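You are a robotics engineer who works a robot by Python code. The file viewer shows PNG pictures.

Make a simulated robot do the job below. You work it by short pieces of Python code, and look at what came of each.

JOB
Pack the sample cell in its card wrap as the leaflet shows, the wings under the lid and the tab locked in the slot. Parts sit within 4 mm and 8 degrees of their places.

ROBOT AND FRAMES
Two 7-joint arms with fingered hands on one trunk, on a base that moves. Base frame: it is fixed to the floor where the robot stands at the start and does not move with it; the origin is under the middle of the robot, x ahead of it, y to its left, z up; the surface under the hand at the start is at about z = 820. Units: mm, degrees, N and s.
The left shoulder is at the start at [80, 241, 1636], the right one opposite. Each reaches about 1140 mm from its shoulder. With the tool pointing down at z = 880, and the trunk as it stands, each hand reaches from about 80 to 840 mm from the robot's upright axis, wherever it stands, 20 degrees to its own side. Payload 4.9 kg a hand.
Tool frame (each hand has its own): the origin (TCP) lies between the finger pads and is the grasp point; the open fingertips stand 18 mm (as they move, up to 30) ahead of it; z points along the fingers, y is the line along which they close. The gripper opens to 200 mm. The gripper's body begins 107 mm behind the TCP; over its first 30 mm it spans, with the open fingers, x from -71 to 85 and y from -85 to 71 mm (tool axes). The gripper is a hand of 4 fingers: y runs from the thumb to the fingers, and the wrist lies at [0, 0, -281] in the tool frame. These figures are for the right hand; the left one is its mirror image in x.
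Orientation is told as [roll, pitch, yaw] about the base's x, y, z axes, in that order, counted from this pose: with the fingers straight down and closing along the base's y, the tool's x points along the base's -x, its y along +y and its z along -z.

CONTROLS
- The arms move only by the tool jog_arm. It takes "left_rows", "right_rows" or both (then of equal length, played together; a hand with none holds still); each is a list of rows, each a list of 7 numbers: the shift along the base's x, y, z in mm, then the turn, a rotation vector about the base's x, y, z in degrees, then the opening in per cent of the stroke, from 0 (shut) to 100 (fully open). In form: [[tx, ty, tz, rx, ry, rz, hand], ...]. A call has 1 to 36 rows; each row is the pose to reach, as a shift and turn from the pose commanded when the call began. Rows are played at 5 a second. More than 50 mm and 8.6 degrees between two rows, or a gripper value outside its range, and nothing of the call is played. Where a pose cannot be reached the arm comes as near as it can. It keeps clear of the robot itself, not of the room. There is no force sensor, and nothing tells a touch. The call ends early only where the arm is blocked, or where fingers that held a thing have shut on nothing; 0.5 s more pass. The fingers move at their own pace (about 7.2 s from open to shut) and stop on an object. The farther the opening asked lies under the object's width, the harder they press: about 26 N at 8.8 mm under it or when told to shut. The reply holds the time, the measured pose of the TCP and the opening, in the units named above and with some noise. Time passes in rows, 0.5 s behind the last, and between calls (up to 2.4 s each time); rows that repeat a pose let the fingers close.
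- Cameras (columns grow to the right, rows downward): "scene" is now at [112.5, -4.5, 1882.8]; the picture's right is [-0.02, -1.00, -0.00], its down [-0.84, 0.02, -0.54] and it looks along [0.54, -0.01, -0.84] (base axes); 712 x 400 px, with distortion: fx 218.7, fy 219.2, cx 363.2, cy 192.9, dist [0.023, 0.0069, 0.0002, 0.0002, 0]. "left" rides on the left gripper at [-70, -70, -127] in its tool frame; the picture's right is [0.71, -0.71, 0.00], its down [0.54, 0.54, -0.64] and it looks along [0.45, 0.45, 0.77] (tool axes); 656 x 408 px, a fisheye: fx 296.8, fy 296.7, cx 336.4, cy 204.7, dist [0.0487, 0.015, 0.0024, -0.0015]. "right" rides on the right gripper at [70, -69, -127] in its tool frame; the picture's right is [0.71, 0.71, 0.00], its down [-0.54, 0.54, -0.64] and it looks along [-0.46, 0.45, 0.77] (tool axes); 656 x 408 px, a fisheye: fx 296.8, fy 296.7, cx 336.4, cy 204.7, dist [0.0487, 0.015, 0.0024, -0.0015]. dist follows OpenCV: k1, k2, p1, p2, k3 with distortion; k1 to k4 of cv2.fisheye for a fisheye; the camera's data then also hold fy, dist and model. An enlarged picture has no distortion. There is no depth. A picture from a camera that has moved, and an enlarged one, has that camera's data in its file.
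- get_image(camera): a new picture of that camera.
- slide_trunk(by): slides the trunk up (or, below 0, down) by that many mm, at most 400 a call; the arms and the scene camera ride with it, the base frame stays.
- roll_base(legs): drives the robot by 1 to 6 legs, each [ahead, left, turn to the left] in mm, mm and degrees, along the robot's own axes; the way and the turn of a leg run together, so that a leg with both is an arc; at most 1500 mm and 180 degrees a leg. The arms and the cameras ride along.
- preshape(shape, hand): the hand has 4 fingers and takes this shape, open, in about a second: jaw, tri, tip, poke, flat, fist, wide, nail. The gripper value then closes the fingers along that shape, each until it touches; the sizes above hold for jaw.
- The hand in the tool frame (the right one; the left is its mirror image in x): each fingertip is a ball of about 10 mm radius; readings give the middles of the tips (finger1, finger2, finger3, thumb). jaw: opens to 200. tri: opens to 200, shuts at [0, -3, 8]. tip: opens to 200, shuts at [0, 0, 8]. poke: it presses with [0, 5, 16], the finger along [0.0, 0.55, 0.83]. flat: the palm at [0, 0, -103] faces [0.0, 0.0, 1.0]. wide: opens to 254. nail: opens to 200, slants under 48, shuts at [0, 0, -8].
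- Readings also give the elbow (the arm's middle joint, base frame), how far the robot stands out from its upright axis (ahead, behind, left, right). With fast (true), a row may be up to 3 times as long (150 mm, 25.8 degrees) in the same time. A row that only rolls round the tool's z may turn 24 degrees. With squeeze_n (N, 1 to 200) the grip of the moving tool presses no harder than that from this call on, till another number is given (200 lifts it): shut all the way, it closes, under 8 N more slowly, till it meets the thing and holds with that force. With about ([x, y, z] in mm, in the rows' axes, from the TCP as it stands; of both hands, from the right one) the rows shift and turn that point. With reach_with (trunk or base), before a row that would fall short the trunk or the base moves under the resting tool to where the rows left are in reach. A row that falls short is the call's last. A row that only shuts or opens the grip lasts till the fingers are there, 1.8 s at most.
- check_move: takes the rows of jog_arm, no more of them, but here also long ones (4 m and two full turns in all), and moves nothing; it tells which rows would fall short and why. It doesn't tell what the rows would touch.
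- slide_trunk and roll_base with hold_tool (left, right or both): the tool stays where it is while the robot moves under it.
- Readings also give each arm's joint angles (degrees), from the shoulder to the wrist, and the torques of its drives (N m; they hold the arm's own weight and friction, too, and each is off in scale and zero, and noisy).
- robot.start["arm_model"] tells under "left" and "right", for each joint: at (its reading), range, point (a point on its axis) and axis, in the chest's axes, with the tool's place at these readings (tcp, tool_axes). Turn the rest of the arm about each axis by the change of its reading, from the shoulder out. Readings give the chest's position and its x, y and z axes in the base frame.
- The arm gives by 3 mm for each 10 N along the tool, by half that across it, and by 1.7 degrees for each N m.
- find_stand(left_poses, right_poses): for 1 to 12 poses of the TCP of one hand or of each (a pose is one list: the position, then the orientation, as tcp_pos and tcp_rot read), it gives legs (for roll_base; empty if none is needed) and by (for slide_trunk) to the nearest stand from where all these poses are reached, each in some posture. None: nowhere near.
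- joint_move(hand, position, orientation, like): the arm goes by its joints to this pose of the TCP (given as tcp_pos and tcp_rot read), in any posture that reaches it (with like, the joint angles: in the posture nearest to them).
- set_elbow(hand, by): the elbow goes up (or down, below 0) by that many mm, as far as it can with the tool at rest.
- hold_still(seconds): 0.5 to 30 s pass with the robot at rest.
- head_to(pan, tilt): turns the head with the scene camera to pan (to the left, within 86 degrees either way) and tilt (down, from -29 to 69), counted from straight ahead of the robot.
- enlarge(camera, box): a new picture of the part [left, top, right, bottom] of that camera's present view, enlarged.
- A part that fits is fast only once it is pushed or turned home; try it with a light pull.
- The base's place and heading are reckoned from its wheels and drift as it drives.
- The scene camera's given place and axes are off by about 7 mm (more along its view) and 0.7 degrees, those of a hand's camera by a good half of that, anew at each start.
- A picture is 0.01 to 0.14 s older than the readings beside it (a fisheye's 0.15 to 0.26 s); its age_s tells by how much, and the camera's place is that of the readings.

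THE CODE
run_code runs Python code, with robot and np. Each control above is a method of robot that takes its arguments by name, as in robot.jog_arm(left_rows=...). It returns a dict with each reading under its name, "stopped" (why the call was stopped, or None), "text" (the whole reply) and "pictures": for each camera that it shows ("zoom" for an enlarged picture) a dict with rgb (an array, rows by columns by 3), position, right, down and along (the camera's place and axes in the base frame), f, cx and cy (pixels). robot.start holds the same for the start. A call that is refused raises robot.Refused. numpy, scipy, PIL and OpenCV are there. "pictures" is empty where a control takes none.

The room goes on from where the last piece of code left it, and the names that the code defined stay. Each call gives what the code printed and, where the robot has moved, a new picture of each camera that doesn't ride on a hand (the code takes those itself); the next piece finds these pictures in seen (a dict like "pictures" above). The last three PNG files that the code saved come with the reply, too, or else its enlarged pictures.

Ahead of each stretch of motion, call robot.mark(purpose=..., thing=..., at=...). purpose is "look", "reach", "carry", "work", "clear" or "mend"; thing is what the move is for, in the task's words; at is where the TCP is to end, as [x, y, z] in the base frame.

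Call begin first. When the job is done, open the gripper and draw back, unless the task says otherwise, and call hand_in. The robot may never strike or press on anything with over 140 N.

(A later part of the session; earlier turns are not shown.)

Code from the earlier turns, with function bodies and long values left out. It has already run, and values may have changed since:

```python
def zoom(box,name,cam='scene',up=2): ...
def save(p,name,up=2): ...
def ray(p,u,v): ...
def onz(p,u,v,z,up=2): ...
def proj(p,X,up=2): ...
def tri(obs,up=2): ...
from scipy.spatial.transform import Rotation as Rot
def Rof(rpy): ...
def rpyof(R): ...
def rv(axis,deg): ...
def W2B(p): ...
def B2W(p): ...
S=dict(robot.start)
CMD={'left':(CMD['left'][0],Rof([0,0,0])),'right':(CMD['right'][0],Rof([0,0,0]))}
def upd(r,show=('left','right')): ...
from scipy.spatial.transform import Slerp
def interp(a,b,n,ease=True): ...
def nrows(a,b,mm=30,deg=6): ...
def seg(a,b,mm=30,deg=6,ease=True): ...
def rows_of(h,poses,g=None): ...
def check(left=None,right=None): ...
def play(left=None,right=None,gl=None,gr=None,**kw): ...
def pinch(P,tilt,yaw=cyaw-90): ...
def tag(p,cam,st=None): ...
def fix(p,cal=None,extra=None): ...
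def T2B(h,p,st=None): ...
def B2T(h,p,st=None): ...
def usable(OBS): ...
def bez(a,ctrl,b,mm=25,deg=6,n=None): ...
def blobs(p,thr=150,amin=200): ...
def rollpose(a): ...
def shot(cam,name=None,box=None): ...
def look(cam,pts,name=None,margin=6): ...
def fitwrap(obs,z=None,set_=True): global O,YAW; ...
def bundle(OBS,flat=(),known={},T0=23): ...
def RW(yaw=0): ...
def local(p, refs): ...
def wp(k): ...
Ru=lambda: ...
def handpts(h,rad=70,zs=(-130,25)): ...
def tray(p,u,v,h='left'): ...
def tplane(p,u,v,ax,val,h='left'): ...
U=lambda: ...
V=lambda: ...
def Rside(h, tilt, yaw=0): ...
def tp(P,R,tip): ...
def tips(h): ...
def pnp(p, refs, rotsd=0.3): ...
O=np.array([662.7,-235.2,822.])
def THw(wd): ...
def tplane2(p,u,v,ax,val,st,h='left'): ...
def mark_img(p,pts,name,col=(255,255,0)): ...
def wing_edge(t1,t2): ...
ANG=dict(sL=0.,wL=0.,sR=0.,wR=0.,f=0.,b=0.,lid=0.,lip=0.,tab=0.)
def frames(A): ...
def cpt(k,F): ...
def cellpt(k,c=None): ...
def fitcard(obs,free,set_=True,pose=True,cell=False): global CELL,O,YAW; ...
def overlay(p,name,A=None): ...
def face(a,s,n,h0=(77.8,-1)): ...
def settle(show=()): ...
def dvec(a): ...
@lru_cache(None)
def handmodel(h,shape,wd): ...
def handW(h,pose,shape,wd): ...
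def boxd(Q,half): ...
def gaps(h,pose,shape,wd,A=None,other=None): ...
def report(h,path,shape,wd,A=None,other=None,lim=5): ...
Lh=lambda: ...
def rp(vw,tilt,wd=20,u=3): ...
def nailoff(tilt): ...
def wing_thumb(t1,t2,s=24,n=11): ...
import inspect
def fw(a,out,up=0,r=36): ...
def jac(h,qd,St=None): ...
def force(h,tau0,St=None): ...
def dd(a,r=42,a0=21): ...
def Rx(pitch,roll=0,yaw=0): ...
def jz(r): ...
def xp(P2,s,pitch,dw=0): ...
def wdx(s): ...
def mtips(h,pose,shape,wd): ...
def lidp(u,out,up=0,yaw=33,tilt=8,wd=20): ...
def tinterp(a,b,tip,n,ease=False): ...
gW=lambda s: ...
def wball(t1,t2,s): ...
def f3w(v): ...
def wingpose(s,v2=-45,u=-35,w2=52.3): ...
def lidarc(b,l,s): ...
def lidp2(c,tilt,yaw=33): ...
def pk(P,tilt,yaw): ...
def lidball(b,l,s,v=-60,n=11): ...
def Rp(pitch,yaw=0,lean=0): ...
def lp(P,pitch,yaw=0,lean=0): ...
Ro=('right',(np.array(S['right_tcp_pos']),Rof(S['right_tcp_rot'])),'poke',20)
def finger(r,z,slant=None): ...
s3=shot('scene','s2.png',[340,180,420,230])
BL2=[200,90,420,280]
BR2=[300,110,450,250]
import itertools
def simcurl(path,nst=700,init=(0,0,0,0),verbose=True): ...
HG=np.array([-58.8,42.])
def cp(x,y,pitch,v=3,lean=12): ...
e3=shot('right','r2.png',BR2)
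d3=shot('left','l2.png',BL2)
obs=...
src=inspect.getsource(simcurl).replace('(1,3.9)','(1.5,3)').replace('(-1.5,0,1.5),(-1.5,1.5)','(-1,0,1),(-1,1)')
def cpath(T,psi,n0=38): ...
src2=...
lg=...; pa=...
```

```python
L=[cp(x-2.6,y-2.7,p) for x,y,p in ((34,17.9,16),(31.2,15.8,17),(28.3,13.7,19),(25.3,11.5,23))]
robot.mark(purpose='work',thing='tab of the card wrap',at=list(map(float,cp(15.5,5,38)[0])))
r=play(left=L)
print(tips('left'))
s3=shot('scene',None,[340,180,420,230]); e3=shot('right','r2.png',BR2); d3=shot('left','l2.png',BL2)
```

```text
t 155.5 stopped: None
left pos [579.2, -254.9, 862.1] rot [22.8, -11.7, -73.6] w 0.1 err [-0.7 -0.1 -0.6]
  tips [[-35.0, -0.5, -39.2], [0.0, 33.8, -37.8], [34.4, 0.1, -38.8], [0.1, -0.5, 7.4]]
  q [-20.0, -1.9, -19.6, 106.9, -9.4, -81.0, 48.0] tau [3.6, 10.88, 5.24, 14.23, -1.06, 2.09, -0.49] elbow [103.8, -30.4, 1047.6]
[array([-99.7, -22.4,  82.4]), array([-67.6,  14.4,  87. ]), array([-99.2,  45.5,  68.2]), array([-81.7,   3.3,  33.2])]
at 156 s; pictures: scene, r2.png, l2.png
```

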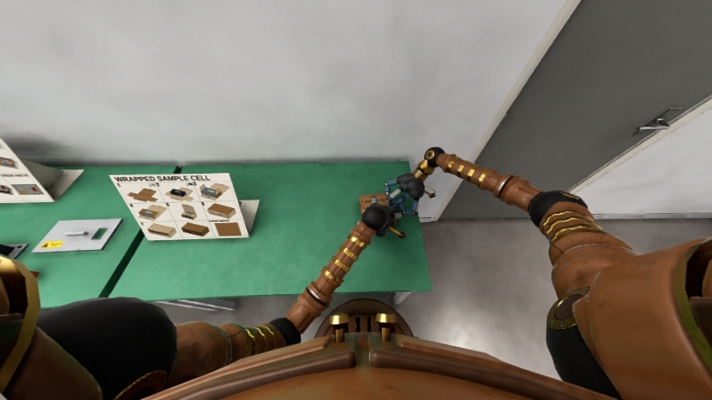

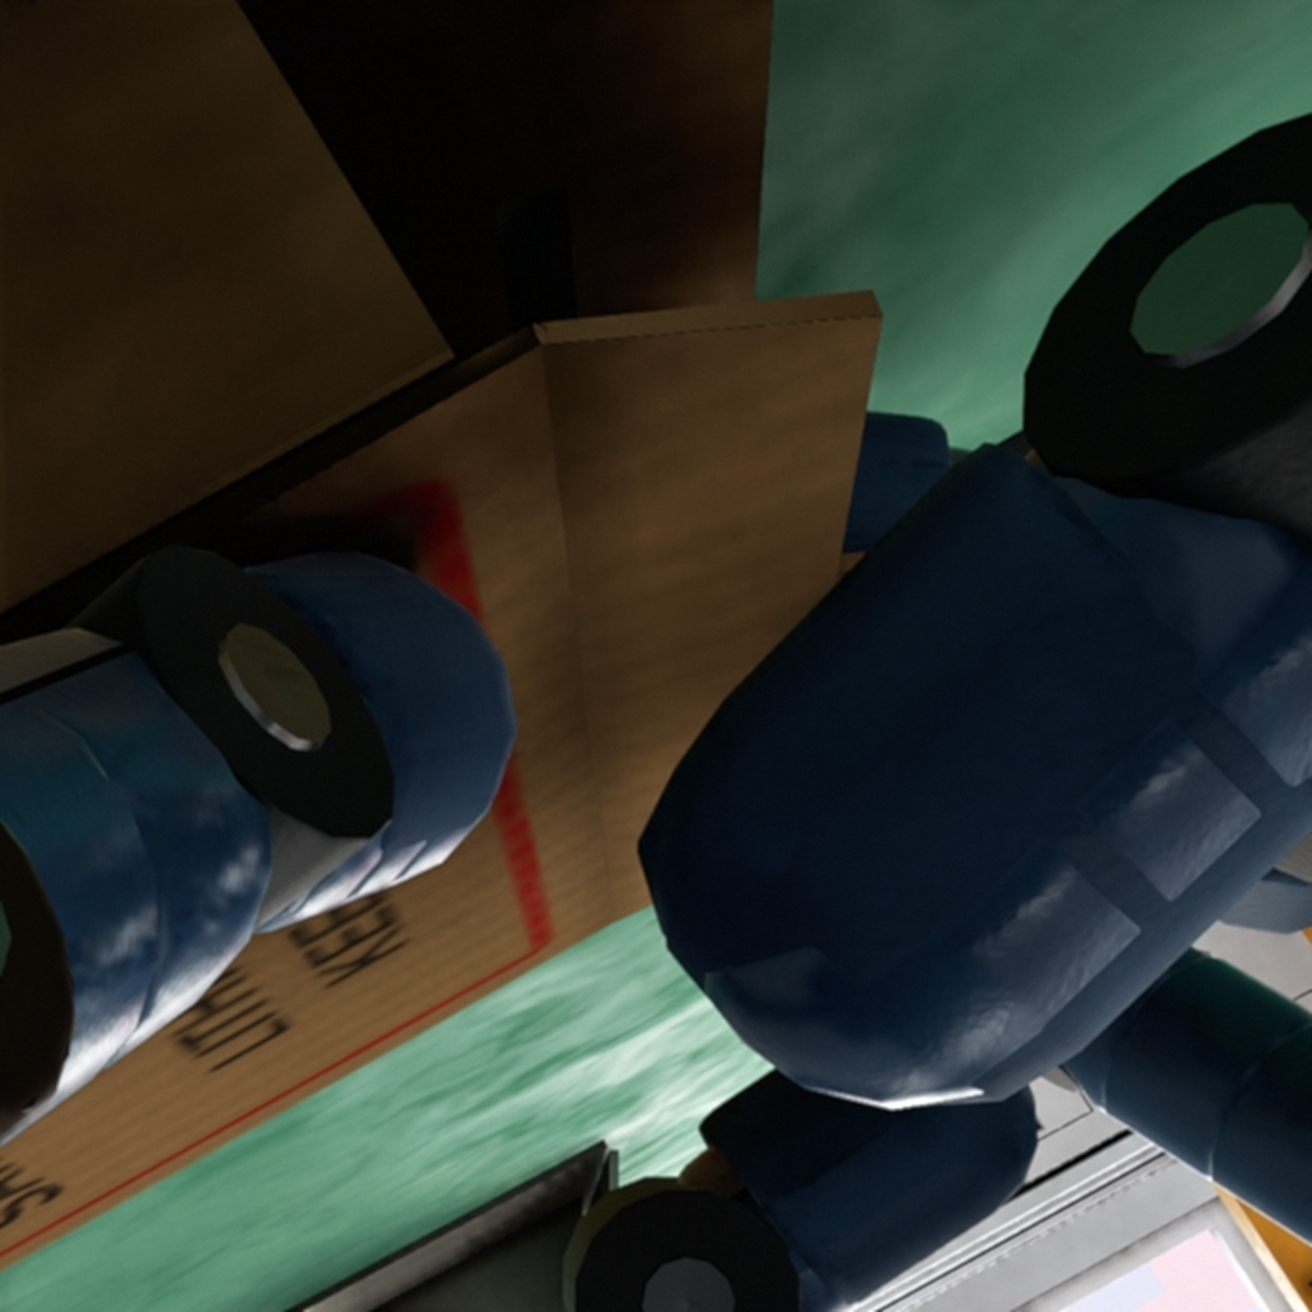

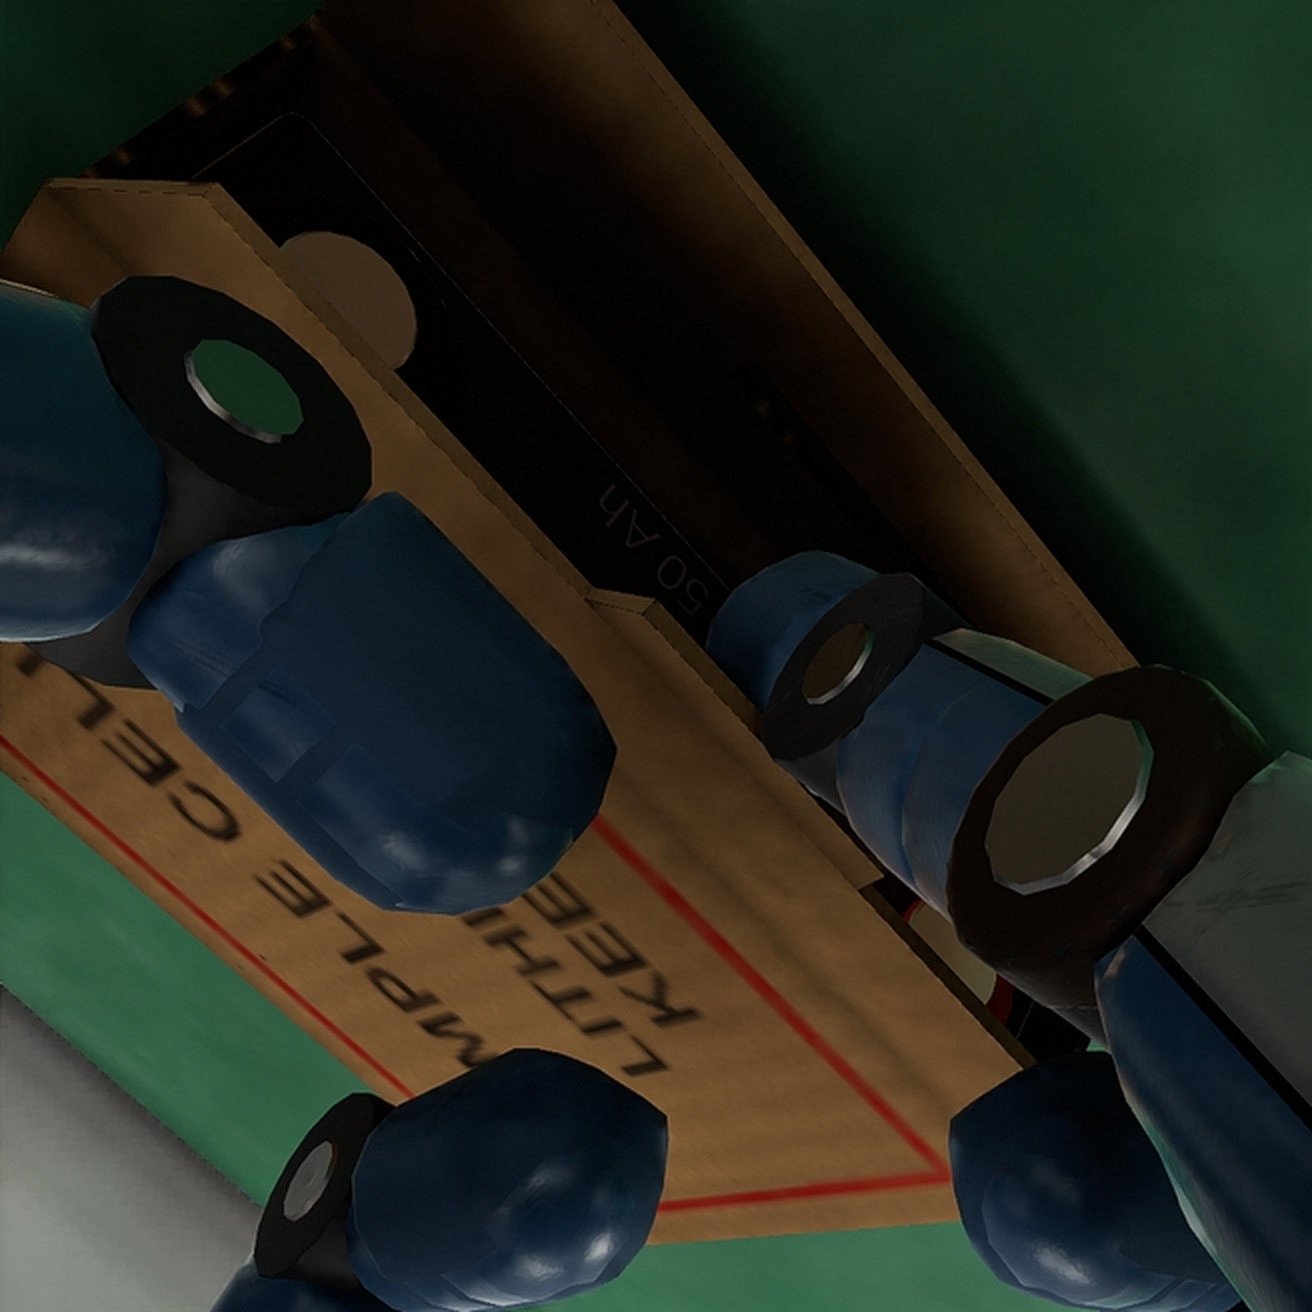

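```python
ANG.update(lip=-10,tab=0)
obs=[('lipR-',e3,(882,315)),('lidR-',e3,(541,345)),('sRf-',e3,(455,356)),
 ('lipR-',d3,(205,196)),('lidR-',d3,(45,188)),('tabR0-',d3,(585,598)),('tabR-',d3,(643,612)),('tabL0-',d3,(856,891)),('backL-',s3,(381,251))]
fitcard(obs,['b','lid','lip','tab'],pose=True,set_=False)
z=shot('left','l3.png',[290,150,360,230])
f=shot('right','r3.png')
```

```text
pose d [-1.2  0.5 -0.2] cell [ 3.6  0.2 -0.3] {'b': (89.1, 0.5), 'lid': (92.4, 0.5), 'lip': (-12.7, 0.9), 'tab': (-7.6, 2.6)} cam shifts {('right', 155.5): array([1.1, 1.2, 0.3]), ('left', 155.5): array([ 0.7,  0.6, -0.3]), ('scene', 155.5): array([-0.3, -0.3, -0.2])} worst lipR- 1.0
at 156 s; pictures: l3.png, r3.png
```

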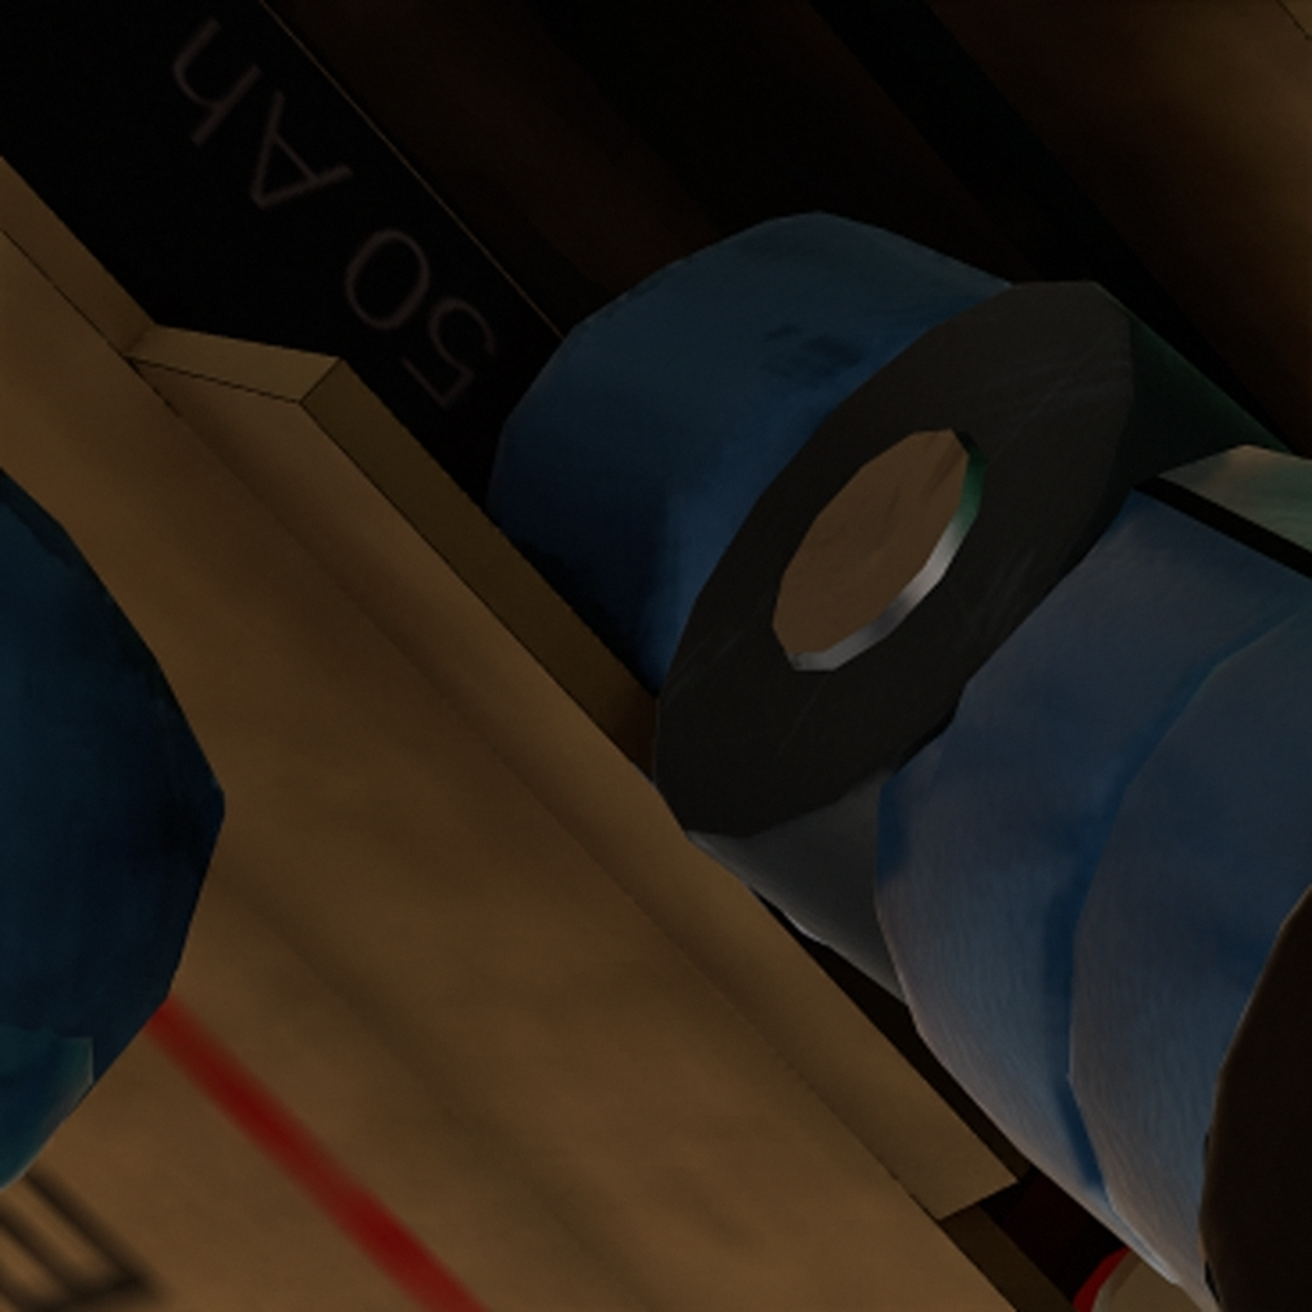

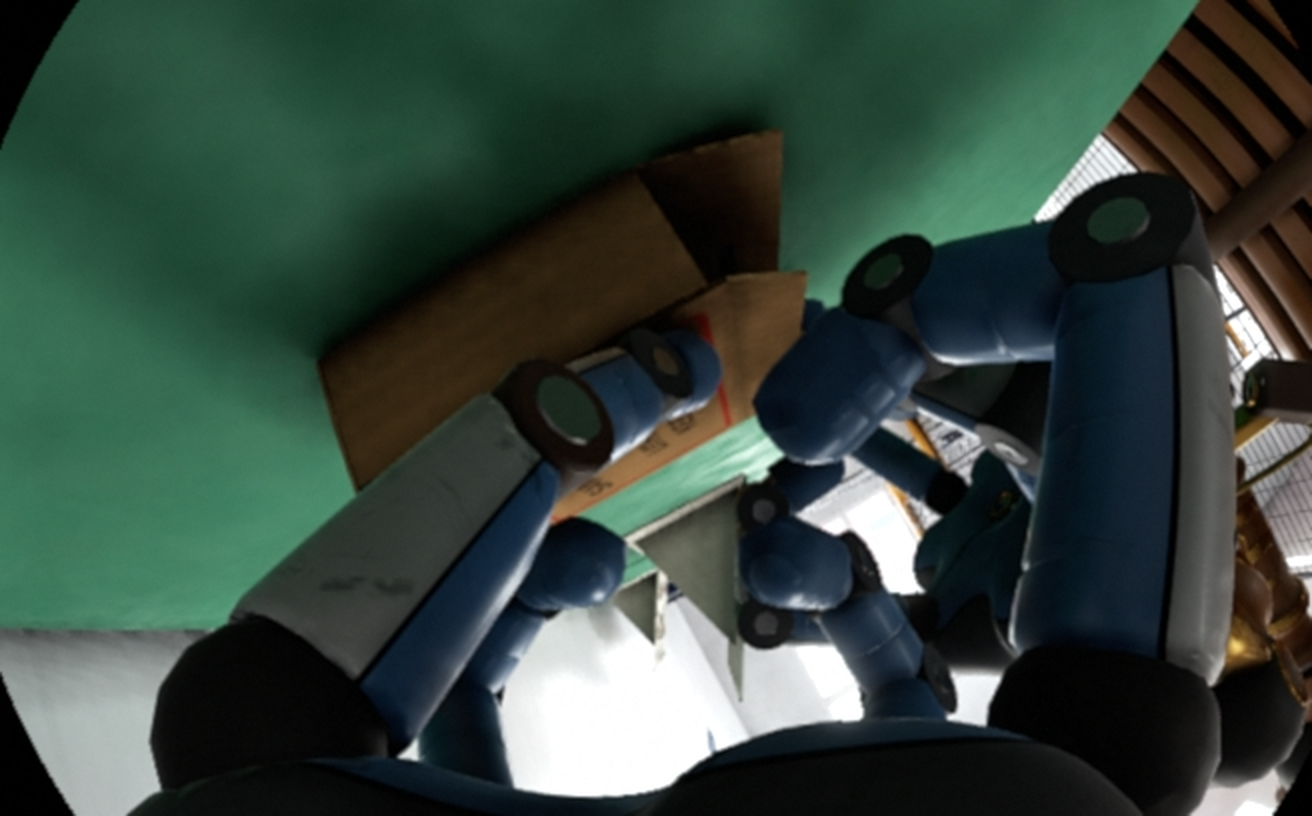

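```python
import time
print(force('left',np.array([3.0,9.8,3.7,13.3,0,1.05,-0.5])))
SC=np.array(list(itertools.product((2.2,3.9),(0.05,0.4,1.0),(-1.5,1.5),(-1.5,1.5))))
def simc(paths,SC=SC,nst=110,init=(10,7,20,14),keep=.52,full=False):
    paths=np.array(paths,float); M,n_,_=paths.shape; N=len(SC); sh=(M,N)
    kl=72.; kt=kl/SC[:,0]; mu=SC[:,1]; off=SC[:,2]+1j*SC[:,3]; K=2.; lim=np.radians(-10)
    a,t,am,tm=[np.full(sh,np.radians(v)) for v in init]; ft=np.zeros(sh); da=np.zeros(sh); dt=np.zeros(sh); fm=np.zeros(sh); log=[]
    Cp=(paths[:,0,0]+1j*paths[:,0,1])[:,None]+off; pp=np.radians(paths[:,0,2])[:,None]
    dot=lambda p,q:(p*np.conj(q)).real
    for i in range(1,n_):
        for k in range(nst):
            x=paths[:,i-1]+(paths[:,i]-paths[:,i-1])*(k+1)/nst; C=(x[:,0]+1j*x[:,1])[:,None]+off; ph=np.radians(x[:,2])[:,None]; ax=-1j*np.exp(1j*ph)
            e1=np.exp(1j*a); E=22.8*e1; e2=np.exp(1j*(a+t)); T=E+8.6*e2
            qs=np.stack([T,E+np.clip(dot(C-E,e2),0,8.6)*e2,E,np.clip(dot(C,e1),0,22.8)*e1]); cs=np.stack([C+np.clip(dot(T-C,ax),0,40)*ax,C,C+np.clip(dot(E-C,ax),0,40)*ax,C])
            ds=np.abs(qs-cs); j=ds.argmin(0)[None]; q=np.take_along_axis(qs,j,0)[0]; c=np.take_along_axis(cs,j,0)[0]; d=np.abs(q-c)+1e-9; on2=j[0]<2
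            n=(q-c)/d; fn=K*np.maximum(0,10.9-d); tg=1j*n; J1=1j*q; J2=1j*(q-E)*on2
            ft=np.clip(ft+K*dot((C-Cp)+(ph-pp)*1j*(q-C)-da*J1-dt*J2,tg),-mu*fn,mu*fn); F=fn*n+ft*tg
            Ma=dot(J1,F)-kl*(a-keep*am); Mt=dot(J2,F)-kt*(t-keep*tm)
            kt_=K*np.where(np.abs(ft)<.98*mu*fn,1,np.minimum(1,.05+mu*.6)); n1,n2,t1,t2=dot(J1,n),dot(J2,n),dot(J1,tg),dot(J2,tg)
            A11=K*n1*n1+kt_*t1*t1+kl+60; A12=K*n1*n2+kt_*t1*t2; A22=K*n2*n2+kt_*t2*t2+kt+30; det=A11*A22-A12**2
            da=.8*(A22*Ma-A12*Mt)/det; dt=.8*(A11*Mt-A12*Ma)/det; hit=a+da<lim; da=np.where(hit,lim-a,da); dt=np.where(hit,.8*Mt/A22,dt); dt=np.maximum(dt,lim-t)
            a=a+da; t=t+dt; am=np.maximum(am,a); tm=np.maximum(tm,t); fm=np.maximum(fm,np.abs(F)); Cp=C; pp=ph
        if full: log.append((np.degrees(a[0]).round(),np.degrees(t[0]).round()))
    return (np.degrees(tm),np.degrees(am),np.degrees(t),fm,log)
t0=time.time()
for nm,P_ in dict(side=[(30,-12,12),(31,8,12),(32,20,12),(29,23,18),(25,23,30),(21,21,45),(18,16,58),(16,11,70)],
                  front=[(30,-12,40),(30,8,40),(29,18,40),(25,23,40),(21,24,42),(19,21,48),(18,16,58),(16,11,70)]).items():
    tm,am,te,fm,log=simc([P_],full=True); print(nm,tm[0].round(),am[0].round(),te[0].round(),sep='\n')
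print(time.time()-t0)
```

```text
(array([ 3.7, -0.2,  0.3]), array([-0.7, -1.3,  0.2,  0.2, -0.4,  0.3,  0. ]))
side
[ 29.  35.  31.  40.  34.  47.  40. 129. 177. 172. 127. 126.  50.  86.  60. 139. 170. 162. 164. 152. 164. 174. 176. 168.]
[68. 71. 61. 64. 68. 71. 61. 64. 47. 49. 61. 64. 68. 71. 61. 30. 43. 42. 35. 32. 45. 45. 37. 36.]
[ 15.  18.  16.  21.  18.  24.  21.  67.  92. 172.  66.  66.  26.  45.  31. 139. 145. 159. 164. 152.  -4. 148. 151. 168.]
front
[ 22.  30.  28.  35.  22.  32.  30.  41.  20.  35.  35. 113.  32.  51.  45. 139.  30.  51.  48. 160.  28.  47.  47. 171.]
[70. 72. 63. 64. 70. 72. 63. 64. 70. 71. 62. 64. 70. 72. 63. 41. 70. 72. 63. 49. 70. 71. 62. 52.]
[ 12.  16.  14.  18.  11.  17.  16.  22.  10.  18.  18.  59.  17.  27.  23. 139.  16.  26.  25. 159.  14.  24.  24. 171.]
0.18293046951293945
at 156 s; pictures: none, as the robot has not moved
```

```python
def cem(P0,phmin,gens=22,M=140,sd0=(3,3,8),seed=0,SC=SC,extra=2,init=(10,7,20,14)):
    rng=np.random.default_rng(seed); mu_=np.array(P0,float); sd=np.tile(np.array(sd0,float),(len(P0),1)); sd[0,1]=0; best=(-1,None)
    for g in range(gens):
        z=rng.normal(size=(M,)+mu_.shape); z[:,1:]=.6*z[:,:-1]+.8*z[:,1:]; X=mu_+sd*z; X[0]=mu_
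        X[...,2]=np.clip(X[...,2],phmin,85); X[...,1]=np.minimum(X[...,1],32.2+extra-.268*X[...,0])
        tm,am,te,fm,_=simc(X,SC,nst=60,init=init); s_=np.minimum(tm,160)*.7+np.minimum(te,160)*.3-2*np.maximum(0,fm-12); sc_=.7*s_.mean(1)+.3*s_.min(1)
        o=np.argsort(-sc_)[:M//8]; mu_=X[o].mean(0); sd=.6*sd+.4*X[o].std(0)*1.1
        if sc_[o[0]]>best[0]: best=(sc_[o[0]],X[o[0]],tm[o[0]],te[o[0]],am[o[0]])
    print(phmin,round(best[0]),np.round(best[1],1).tolist()); print(best[2].round(),best[3].round(),best[4].round(),sep='\n'); return best[1]
t0=time.time()
B1=cem([(33,-12,5),(34,12,5),(35,22,10),(31,24,20),(27,24,30),(23,22,42),(19,18,55),(16,12,70)],0); print(time.time()-t0)
```

```text
0 110 [[25.8, -12.0, 7.5], [31.8, 6.7, 6.9], [35.9, 18.9, 1.2], [33.2, 25.1, 11.8], [26.1, 26.6, 30.7], [21.4, 21.4, 41.2], [19.8, 11.1, 56.9], [12.2, 8.6, 69.5]]
[ 39. 164. 170. 158. 173. 165. 172. 157. 168. 174. 172. 154. 177. 170. 174. 165. 181. 170. 175. 165. 191. 185. 186. 164.]
[ 20. 164. 136. 158. 173. 165. 138. 157. 100.  91. 170. 154. 177. 145. 171. 165. 181. 145. 149. 165. 191. 185. 186. 164.]
[75. 36. 28. 30. 39. 37. 30. 30. 40. 38. 31. 31. 30. 32. 24. 26. 31. 33. 25. 27. 35. 34. 26. 28.]
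4.199261426925659
at 156 s; pictures: none, as the robot has not moved
```

```python
B2=cem([(32,-12,36),(32,12,36),(32,20,36),(29,21,36),(26,21,38),(23,20,45),(19,17,57),(16,12,70)],36)
B3=cem([(33,-12,22),(33,12,22),(33,22,22),(30,23,24),(27,23,30),(23,21,42),(19,17,57),(16,12,70)],22)
```

```text
36 103 [[22.3, -12.0, 36.6], [18.6, 8.7, 42.1], [22.5, 12.3, 39.0], [28.9, 22.0, 37.1], [26.8, 27.0, 36.5], [20.3, 28.7, 51.4], [22.2, 24.2, 74.9], [19.8, 5.6, 81.2]]
[ 36.  46.  39.  67. 176. 165. 161. 153. 176. 165. 161. 153. 185. 171. 172.  64. 185. 172. 172. 160. 181. 172. 172. 160.]
[ 19.  24.  20.   7. 176. 165. 161. 153. 176. 165. 161. 153. 185. 171. 172.   3. 185. 172. 172. 160. 153. 172. 172. 160.]
[65. 64. 57. 53. 56. 60. 48. 53. 57. 60. 48. 53. 55. 60. 48. 53. 55. 60. 48. 53. 55. 60. 48. 53.]
22 110 [[27.7, -12.0, 29.1], [29.4, 11.2, 25.8], [32.9, 22.7, 22.6], [30.9, 25.8, 22.5], [23.8, 27.4, 34.1], [20.6, 26.6, 40.3], [23.5, 7.4, 42.0], [19.8, 5.3, 67.6]]
[ 37. 166. 161. 154. 177. 169. 161. 154. 178. 179. 161. 154. 176. 171. 172. 161. 182. 170. 169. 161. 186. 180. 178. 161.]
[ 19. 166. 161. 154. 141. 162. 161. 154.  93. 143. 161. 154. 151. 171. 146. 161. 156. 170. 145. 161. 186. 153. 152. 161.]
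[65. 43. 35. 37. 46. 43. 36. 37. 47. 45. 38. 38. 39. 41. 32. 34. 42. 41. 33. 35. 44. 42. 34. 36.]
at 156 s; pictures: none, as the robot has not moved
```

```python
PKL=np.array([0,-3.2,9.0])
def Rq(pitch,lean,roll): return rv(U(),-lean)@rv(V(),-pitch)@RW(-90+roll)
def phi_of(R):
    d=Ru().T@R@np.array([0,.55,.83]); return round(np.degrees(np.arctan2(d[0],-d[2])),1), round(np.degrees(np.arcsin(-d[1])),1)
def cq(x,y,pitch,lean,roll,v=-4): return tp([HG[0]-x,v,HG[1]-y],Rq(pitch,lean,roll),PKL)
for o in ((6,16,-65),(4,20,-60),(8,14,-70),(2,22,-55),(10,14,-75)):
    print(o,phi_of(Rq(*o)),end=' '); report('left',[cq(30,-13,*o),cq(31,5,*o),cq(32,22,*o),cq(25,27,*o)],'poke',20,[dict(ANG,lip=0,tab=0),dict(ANG,lip=25,tab=20),dict(ANG,lip=35,tab=40),dict(ANG,lip=40,tab=80)],Ro,lim=6)
check(left=[cq(30,-13,8,14,-70),cq(25,27,8,14,-70)])
```

```text
(6, 16, -65) (np.float64(26.7), np.float64(44.4)) left f2.prox-otherhand -9.2@3; f2.mid-otherhand -5.2@3; f3.dist-lid -4.0@3; f3.mid-lid -1.4@3; th.dist-tab -1.2@3; th.tip-tab -1.0@2; th.dist-lip -0.3@3; th.tip-lip 0.6@1; f3.dist-cell 1.2@3; f3.dist-wL 1.2@3; th.tip-f 1.3@3; f2.dist-otherhand 1.7@0; f3.mid-wL 3.7@3; f3.mid-cell 3.8@3; f3.dist-lip 3.8@3; f3.tip-lid 3.9@3; f3.tip-lip 4.2@3; th.dist-f 4.3@3; body-otherhand 4.4@3; f2.tip-otherhand 17.5@0
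(4, 20, -60) (np.float64(29.1), np.float64(46.4)) left f2.prox-otherhand -20.0@3; f2.mid-otherhand -17.7@3; f3.dist-lid -9.8@3; f3.mid-lid -7.7@3; f2.dist-otherhand -5.2@0; f3.dist-wL -4.8@3; f3.dist-cell -4.6@3; f3.mid-wL -2.8@3; f3.mid-cell -2.5@3; th.tip-tab -1.5@2; th.dist-tab -1.5@3; th.dist-lip -0.5@3; th.tip-lip 0.2@1; f3.tip-lid 0.2@3; f3.dist-lip 0.6@3; f3.tip-lip 0.6@3; th.tip-f 1.6@3; th.dist-f 4.3@3; body-otherhand 8.7@3; f2.tip-otherhand 16.6@0
(8, 14, -70) (np.float64(25.0), np.float64(43.9)) left th.dist-tab -0.8@3; th.tip-tab -0.5@2; th.dist-lip -0.0@3; f3.dist-lid 0.3@3; th.tip-lip 1.0@1; th.tip-f 1.1@3; f2.prox-otherhand 2.1@3; f3.mid-lid 3.2@3; body-otherhand 3.7@3; th.dist-f 4.2@3; f3.dist-cell 5.5@3; f2.mid-otherhand 6.4@3; f2.dist-otherhand 8.9@0; f2.tip-otherhand 20.3@0
(2, 22, -55) (np.float64(30.3), np.float64(46.4)) left f2.prox-otherhand -21.1@1; f2.mid-otherhand -19.7@2; f3.mid-lid -12.1@3; f3.dist-lid -11.2@3; f3.dist-wL -9.7@3; f3.dist-cell -9.4@3; f2.dist-otherhand -9.1@0; f3.mid-wL -8.1@3; f3.mid-cell -7.7@3; f3.tip-lid -2.8@3; f3.tip-lip -2.2@3; th.tip-tab -2.0@2; th.dist-tab -1.8@3; f3.dist-lip -1.7@3; th.dist-lip -0.8@3; th.tip-lip -0.2@1; th.tip-f 1.7@3; th.dist-f 4.3@3; f3.tip-wL 4.6@3; f3.tip-cell 5.2@3; body-otherhand 12.4@3; f2.tip-otherhand 16.0@0
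(10, 14, -75) (np.float64(23.9), np.float64(45.0)) left th.dist-tab -0.4@3; th.tip-tab 0.0@2; th.dist-lip 0.3@3; th.tip-f 1.0@3; th.tip-lip 1.4@1; f3.dist-lid 3.4@3; th.dist-f 4.0@3; body-otherhand 5.4@3; f2.prox-otherhand 11.9@3; f2.mid-otherhand 14.2@0; f2.dist-otherhand 15.4@0
every row is in reach
left fingertips at the last pose, as now bent (base frame): [[547.0, -277.0, 882.0], [594.0, -282.0, 892.0], [601.0, -235.0, 885.0], [585.0, -266.0, 840.0]]
at 156 s; pictures: scene
```

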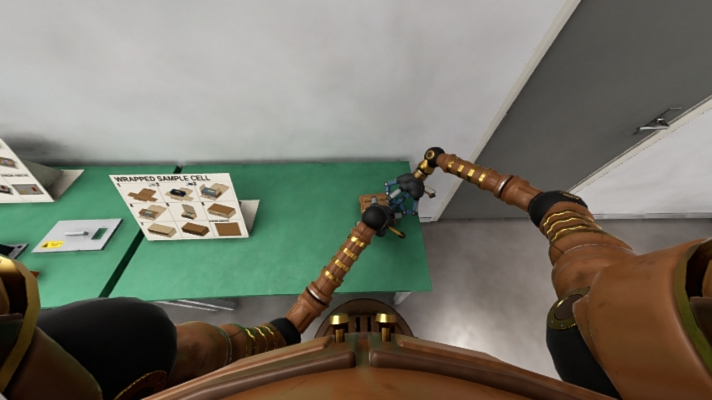

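```python
P2_,R2_,_=handW(*Ro)
PH,RH,NH=handmodel('left','poke',20); nth=~np.isin(NH,['th.tip','th.dist'])
def clr(pose):
    P=(PH@pose[1].T+pose[0]-O)@Ru()
    oh=(np.linalg.norm(P[:,None]-P2_[None],axis=2)-R2_).min(1)-RH
    bx=(boxd(P-[-3,0,21],np.array([57,79,23]))-RH)[nth]; lipb=(boxd(P-[-70,0,36],np.array([11,74,7]))-RH)[nth&(NH!='th.mid')]; tb=(P[:,2]+2-RH)[nth]
    return oh.min(),bx.min(),lipb.min(),tb.min()
res=[]
for pt in range(-4,40,4):
  for ln in range(0,50,4):
    for ro in range(-110,111,10):
        ph,sl=phi_of(Rq(pt,ln,ro))
        if ph>46 or abs(sl)>56: continue
        v=3-8*np.tan(np.radians(sl)); c=np.min([clr(cq(x,y,pt,ln,ro,v)) for x,y in((30,-13),(31,10),(25,27))],0); res.append((min(c[0]-7,c[1],c[2],c[3]),ph,sl,pt,ln,ro,*c))
res=np.array(res)
for lim in (20,25,30,35,40,46):
    for sg in (-1,1):
        s=res[(res[:,1]<=lim)&(sg*res[:,5]>=0)]; print(lim,np.round(s[s[:,0].argmax()],0))
```

```text
20 [  11.   19.   52.   20.   20. -100.   18.   15.   16.   20.]
20 [ 13.  19. -18.  28.  16. 100.  26.  14.  13.  15.]
25 [  14.   20.   56.   20.   24. -100.   21.   15.   15.   19.]
25 [ 13.  19. -18.  28.  16. 100.  26.  14.  13.  15.]
30 [ 14.  25.  48.  20.  16. -90.  24.  14.  15.  23.]
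30 [ 13.  19. -18.  28.  16. 100.  26.  14.  13.  15.]
35 [ 16.  30.  48.  24.  16. -90.  25.  16.  16.  19.]
35 [ 13.  19. -18.  28.  16. 100.  26.  14.  13.  15.]
40 [ 16.  30.  48.  24.  16. -90.  25.  16.  16.  19.]
40 [ 13.  19. -18.  28.  16. 100.  26.  14.  13.  15.]
46 [ 16.  30.  48.  24.  16. -90.  25.  16.  16.  19.]
46 [ 13.  19. -18.  28.  16. 100.  26.  14.  13.  15.]
at 156 s; pictures: none, as the robot has not moved
```

```python
OF=np.array([(19,16,-92),(27,16,-88),(34,14,-77),(40,12,-58),(46,10,-42)],float); PHI=[phi_of(Rq(*o))[0] for o in OF]; print(PHI,[phi_of(Rq(*o))[1] for o in OF])
def cf(x,y,ph,v=-5): return cq(x,y,*[np.interp(ph,PHI,OF[:,k]) for k in range(3)],v)
SC2=np.array(list(itertools.product((2.2,3.9),(0.05,0.4,1.0),(-1.5,0,1.5),(-1.5,1.5))))
cands=dict(a=[(30,-12,23),(31,10,23),(33,22,23),(31,26,23),(26,27,27),(22,25.5,35),(21,20,45),(20.5,13,56),(18.5,8,66)],
 b=[(30,-12,23),(31,10,23),(32.5,22,23),(30,26,23),(25,27,25),(21,26,32),(20.5,20,42),(20.5,13,53),(19,7,64)],
 c=[(30,-12,23),(31,10,23),(32.5,22,23),(30,26,23),(25,27,28),(21,26,38),(20.5,21,50),(20.5,14,60),(18.5,8,68)])
for k,P_ in cands.items():
    for init in ((10,7,20,14),(0,0,0,0)):
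        tm,am,te,fm,log=simc([P_],SC2,full=True,init=init); print(k,tm[0].round().astype(int).tolist())
    print('  mid',[(np.median(a),np.median(t)) for a,t in log].__repr__().replace('np.float64',''))
print([np.round(clr(cf(*p_))).tolist() for p_ in cands['b']])
```

```text
[np.float64(22.5), np.float64(35.6), np.float64(50.3), np.float64(65.7), np.float64(76.3)] [np.float64(48.3), np.float64(46.9), np.float64(42.0), np.float64(33.3), np.float64(24.3)]
a [36, 62, 42, 150, 64, 103, 169, 141, 128, 148, 160, 107, 177, 173, 128, 149, 160, 122, 171, 162, 171, 158, 167, 154, 175, 162, 171, 157, 167, 102, 187, 177, 180, 155, 179, 112]
a [36, 62, 42, 150, 64, 103, 169, 141, 128, 148, 160, 107, 177, 173, 128, 149, 160, 122, 171, 162, 171, 158, 167, 154, 175, 162, 171, 157, 167, 102, 187, 177, 180, 155, 179, 112]
  mid [((33.0), (17.0)), ((33.0), (28.5)), ((32.5), (33.5)), ((34.5), (61.0)), ((33.0), (87.0)), ((18.0), (112.0)), ((-3.0), (129.0)), ((-10.0), (148.5))]
b [36, 56, 37, 58, 55, 70, 52, 160, 140, 127, 119, 150, 178, 173, 140, 127, 119, 146, 81, 165, 168, 162, 168, 157, 179, 167, 176, 163, 170, 157, 173, 178, 181, 172, 179, 157]
b [36, 56, 37, 58, 55, 70, 52, 160, 140, 127, 119, 150, 178, 173, 140, 127, 119, 146, 81, 165, 168, 162, 168, 157, 179, 167, 176, 163, 170, 157, 173, 178, 181, 172, 179, 157]
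  mid [((33.0), (17.0)), ((34.5), (30.0)), ((35.5), (37.0)), ((40.0), (58.5)), ((41.0), (77.5)), ((28.0), (105.0)), ((16.0), (120.5)), ((-1.0), (142.0))]
c [36, 61, 37, 105, 63, 93, 139, 126, 122, 147, 160, 135, 140, 126, 122, 151, 160, 134, 175, 161, 171, 101, 168, 88, 174, 163, 172, 156, 168, 153, 188, 179, 182, 155, 168, 133]
c [36, 61, 37, 105, 63, 93, 139, 126, 122, 147, 160, 135, 140, 126, 122, 151, 160, 134, 175, 161, 171, 101, 168, 88, 174, 163, 172, 156, 168, 153, 188, 179, 182, 155, 168, 133]
  mid [((33.0), (17.0)), ((34.5), (30.0)), ((35.5), (37.0)), ((37.0), (62.0)), ((36.0), (85.0)), ((21.0), (101.0)), ((0.5), (120.5)), ((-10.0), (143.0))]
[[25.0, 40.0, 54.0, 62.0], [31.0, 30.0, 32.0, 40.0], [31.0, 20.0, 20.0, 28.0], [28.0, 16.0, 16.0, 24.0], [25.0, 15.0, 16.0, 22.0], [24.0, 17.0, 17.0, 19.0], [25.0, 24.0, 21.0, 21.0], [28.0, 28.0, 28.0, 25.0], [16.0, 30.0, 33.0, 32.0]]
at 156 s; pictures: none, as the robot has not moved
```

```python
P0_=cf(30,-13,23); pcur=CMD['left']; b0_=pcur[0]+pcur[1]@PKL; b1_=P0_[0]+P0_[1]@PKL
Bz=bez((b0_,pcur[1]),[b0_+Ru()@[-38,0,-2],b1_+Ru()@[-26,0,14]],(b1_,P0_[1]),n=13)
sl=Slerp([0,1],Rot.from_matrix([pcur[1],P0_[1]]))
L=[]
for i,(p_,_) in enumerate(Bz):
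    f_=(i+1)/13; R_=Rq(23-4*f_+9*np.sin(np.pi*f_),12+4*f_,-92*f_); L.append((p_-R_@PKL,R_))
print([np.round(clr(p_)).tolist() for p_ in L]); report('left',L,'poke',20,dict(ANG,lid=91.5,lip=0,tab=0),None,lim=4)
print([round(np.degrees(Rot.from_matrix(b[1]@a[1].T).magnitude()),1) for a,b in zip([pcur]+L,L)])
print([np.round(B2W(p_)).tolist() for p_,_ in Bz])
```

```text
[[29.0, 25.0, 8.0, 43.0], [18.0, 25.0, 10.0, 42.0], [8.0, 27.0, 14.0, 42.0], [1.0, 30.0, 19.0, 43.0], [3.0, 35.0, 25.0, 46.0], [11.0, 41.0, 32.0, 51.0], [21.0, 47.0, 41.0, 57.0], [28.0, 52.0, 49.0, 63.0], [30.0, 56.0, 54.0, 66.0], [31.0, 55.0, 57.0, 66.0], [33.0, 50.0, 57.0, 65.0], [32.0, 44.0, 56.0, 64.0], [25.0, 40.0, 55.0, 64.0]]
left th.dist-tab -10.4@0; th.tip-tab -7.5@2; th.tip-lip -6.2@0; th.dist-lip -3.4@0
[np.float64(7.2), np.float64(7.2), np.float64(7.1), np.float64(7.0), np.float64(7.0), np.float64(6.9), np.float64(6.9), np.float64(7.0), np.float64(7.1), np.float64(7.2), np.float64(7.3), np.float64(7.3), np.float64(7.4)]
[[-86.0, 3.0, 31.0], [-90.0, 3.0, 31.0], [-94.0, 2.0, 32.0], [-99.0, 2.0, 34.0], [-104.0, 1.0, 37.0], [-108.0, 0.0, 41.0], [-110.0, -1.0, 47.0], [-109.0, -2.0, 53.0], [-105.0, -4.0, 57.0], [-100.0, -4.0, 58.0], [-95.0, -5.0, 58.0], [-91.0, -5.0, 56.0], [-89.0, -5.0, 55.0]]
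at 156 s; pictures: none, as the robot has not moved
```

```python
BP=np.array([(-90,3,31),(-99,4,31),(-107,5,33),(-113,6,37),(-116,6,43),(-115,5,50),(-111,4,56),(-106,2,59),(-101,0,60),(-96,-2,59),(-92,-4,57),(-88.8,-5,55)],float)
rolls=np.linspace(0,-92,13)[1:]; pts_=[26,29,31,32,32,31,30,28,26,24,21,19]; lns=np.linspace(12,16,13)[1:]
L=[tp(P_,Rq(a,b,c),PKL) for P_,a,b,c in zip(BP,pts_,lns,rolls)]
cl=np.array([clr(p_) for p_ in L]); print(np.round(cl[:,0]))
st=[round(np.degrees(Rot.from_matrix(b[1]@a[1].T).magnitude()),1) for a,b in zip([pcur]+L,L)]; print(max(st))
L2=[cf(30.3,-4,23),cf(30.8,7,23),cf(31.8,17,23),cf(32,23,23),cf(30,26,23)]
if cl[:,0].min()>14 and max(st)<8.5 and check(left=L+L2):
    robot.mark(purpose='mend',thing='tab of the card wrap',at=list(map(float,L2[-1][0])))
    r=play(left=L+L2)
    print(tips('left'))
    e3=shot('right','r2.png',BR2); d3=shot('left','l2.png',BL2)
```

```text
[28. 18. 14. 16. 20. 23. 26. 28. 29. 31. 34. 25.]
8.1
every row is in reach
left fingertips at the last pose, as now bent (base frame): [[528.0, -272.0, 871.0], [568.0, -292.0, 890.0], [590.0, -249.0, 893.0], [578.0, -269.0, 841.0]]
t 159.9 stopped: None
left pos [574.3, -266.5, 846.9] rot [16.1, 18.9, -159.8] w 0.1 err [-0.4  0.5 -0.1]
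  tips [[-35.0, -0.5, -39.2], [0.0, 33.8, -37.8], [34.4, 0.1, -38.8], [-0.6, -1.5, 9.3]]
  q [-24.4, -2.2, -13.7, 105.5, -3.4, -78.8, -44.4] tau [4.07, 9.82, 5.08, 13.47, -1.04, 2.16, -0.44] elbow [101.7, -28.5, 1046.7]
[array([-138. ,    3. ,   49.1]), array([-105.3,  -28.1,   68.1]), array([-72.4,   6.9,  71.3]), array([-89.5,  -6.1,  15.9])]
at 160 s; pictures: scene, r2.png, l2.png
```

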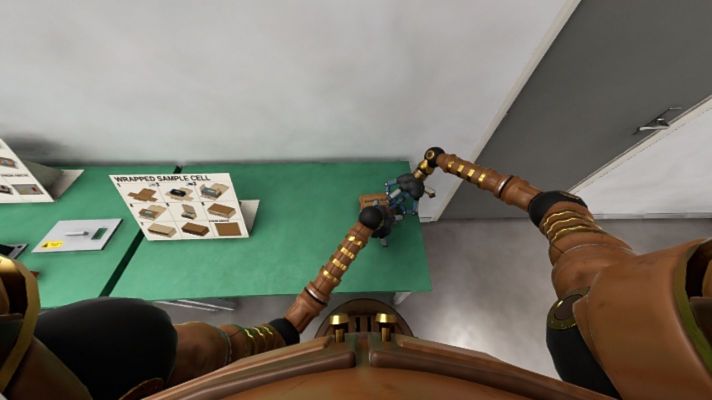

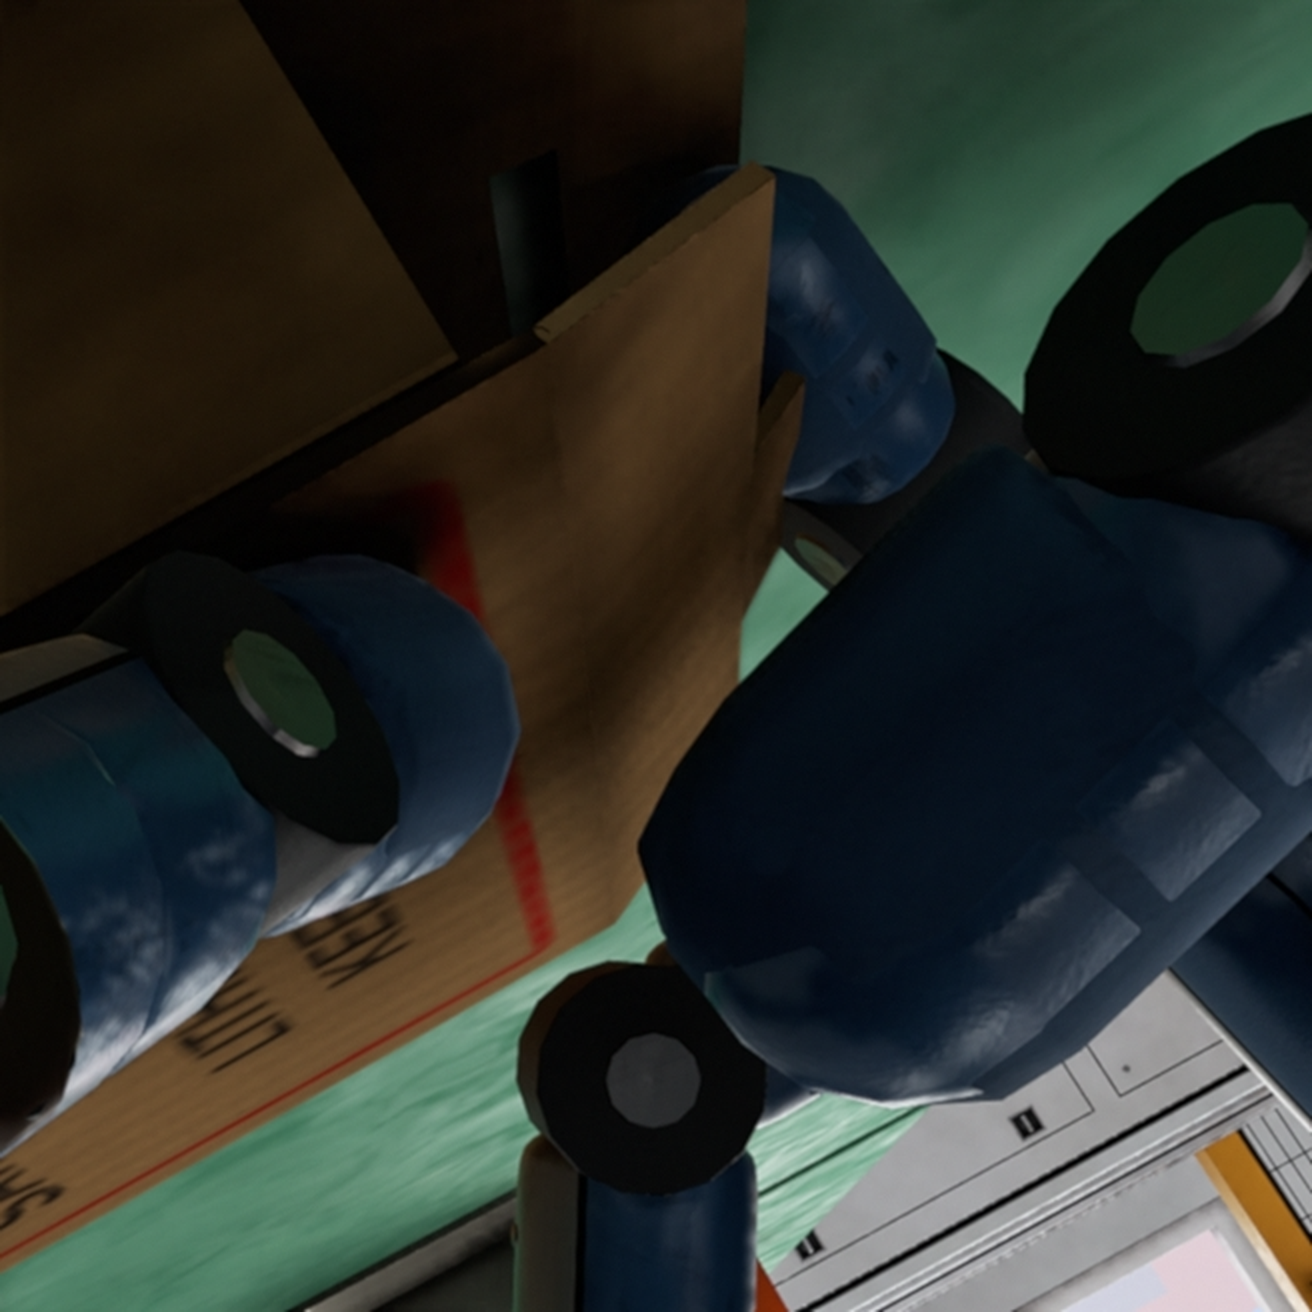

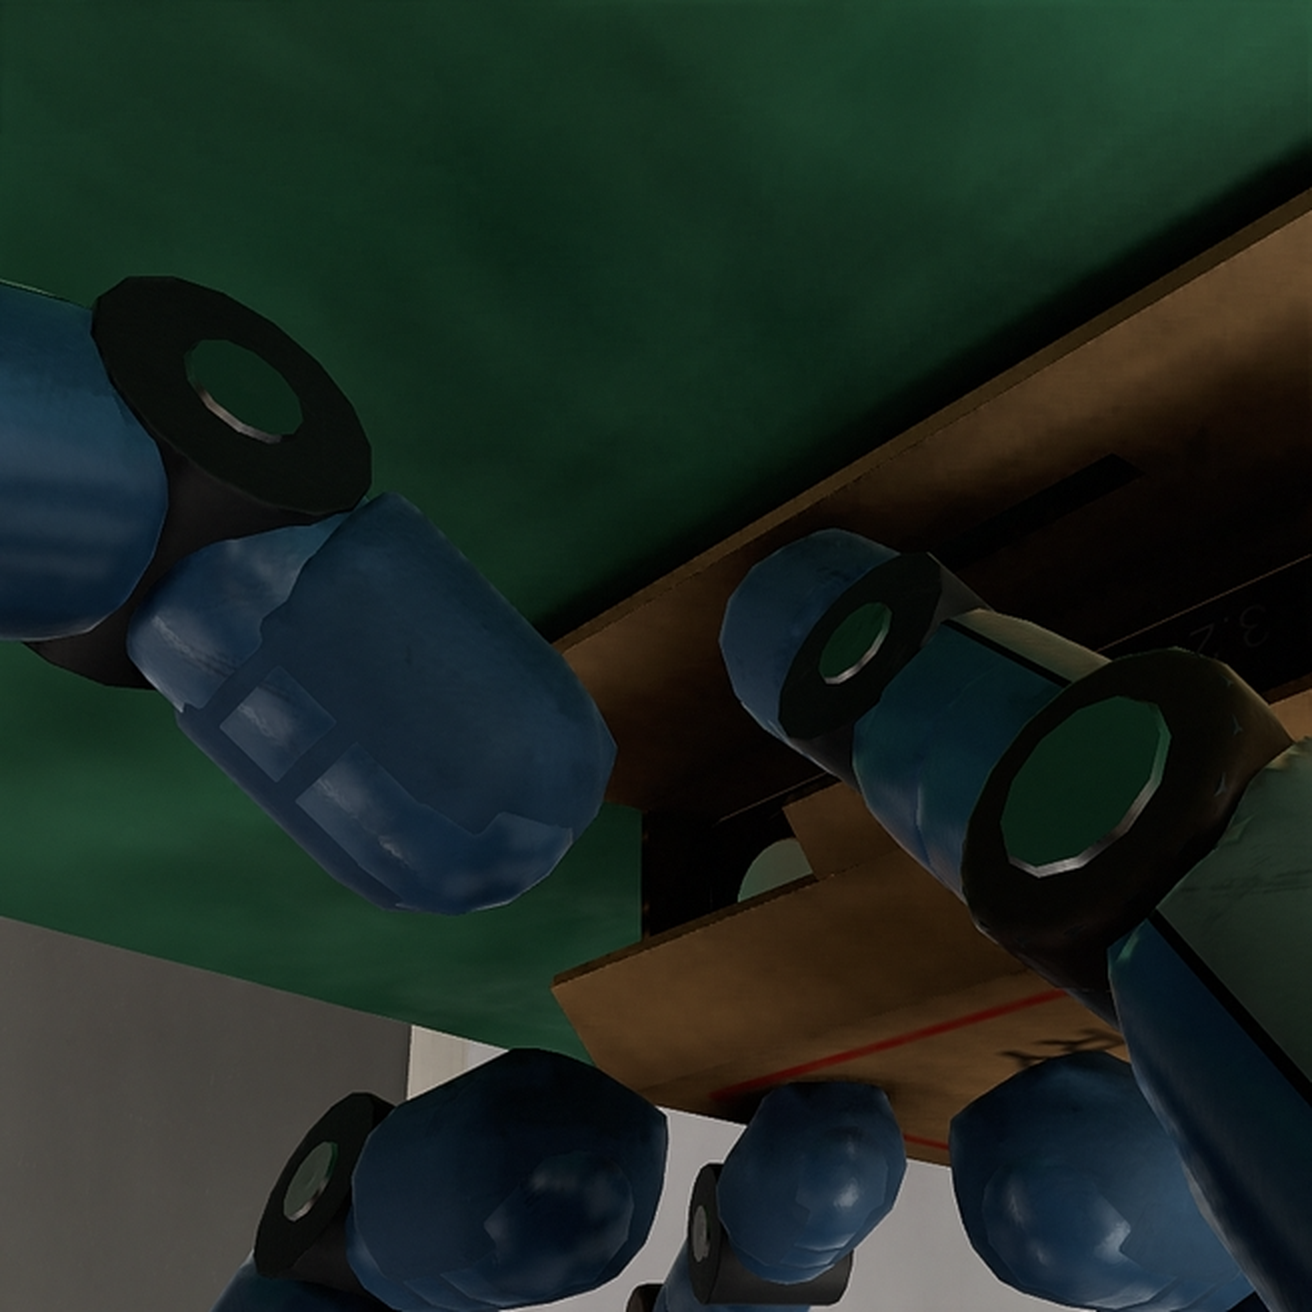

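```python
e3=shot('right','r2.png',[360,120,430,190]); d3=shot('left','l2.png',[300,160,440,280])
print(force('left',np.array([3.0,9.8,3.7,13.3,0,1.05,-0.5])))
```

```text
(array([ 4.4, -0.6, -1.8]), array([-0.4, -1.6, -0.1,  0.4, -0.3,  0.4,  0.1]))
at 160 s; pictures: r2.png, l2.png
```

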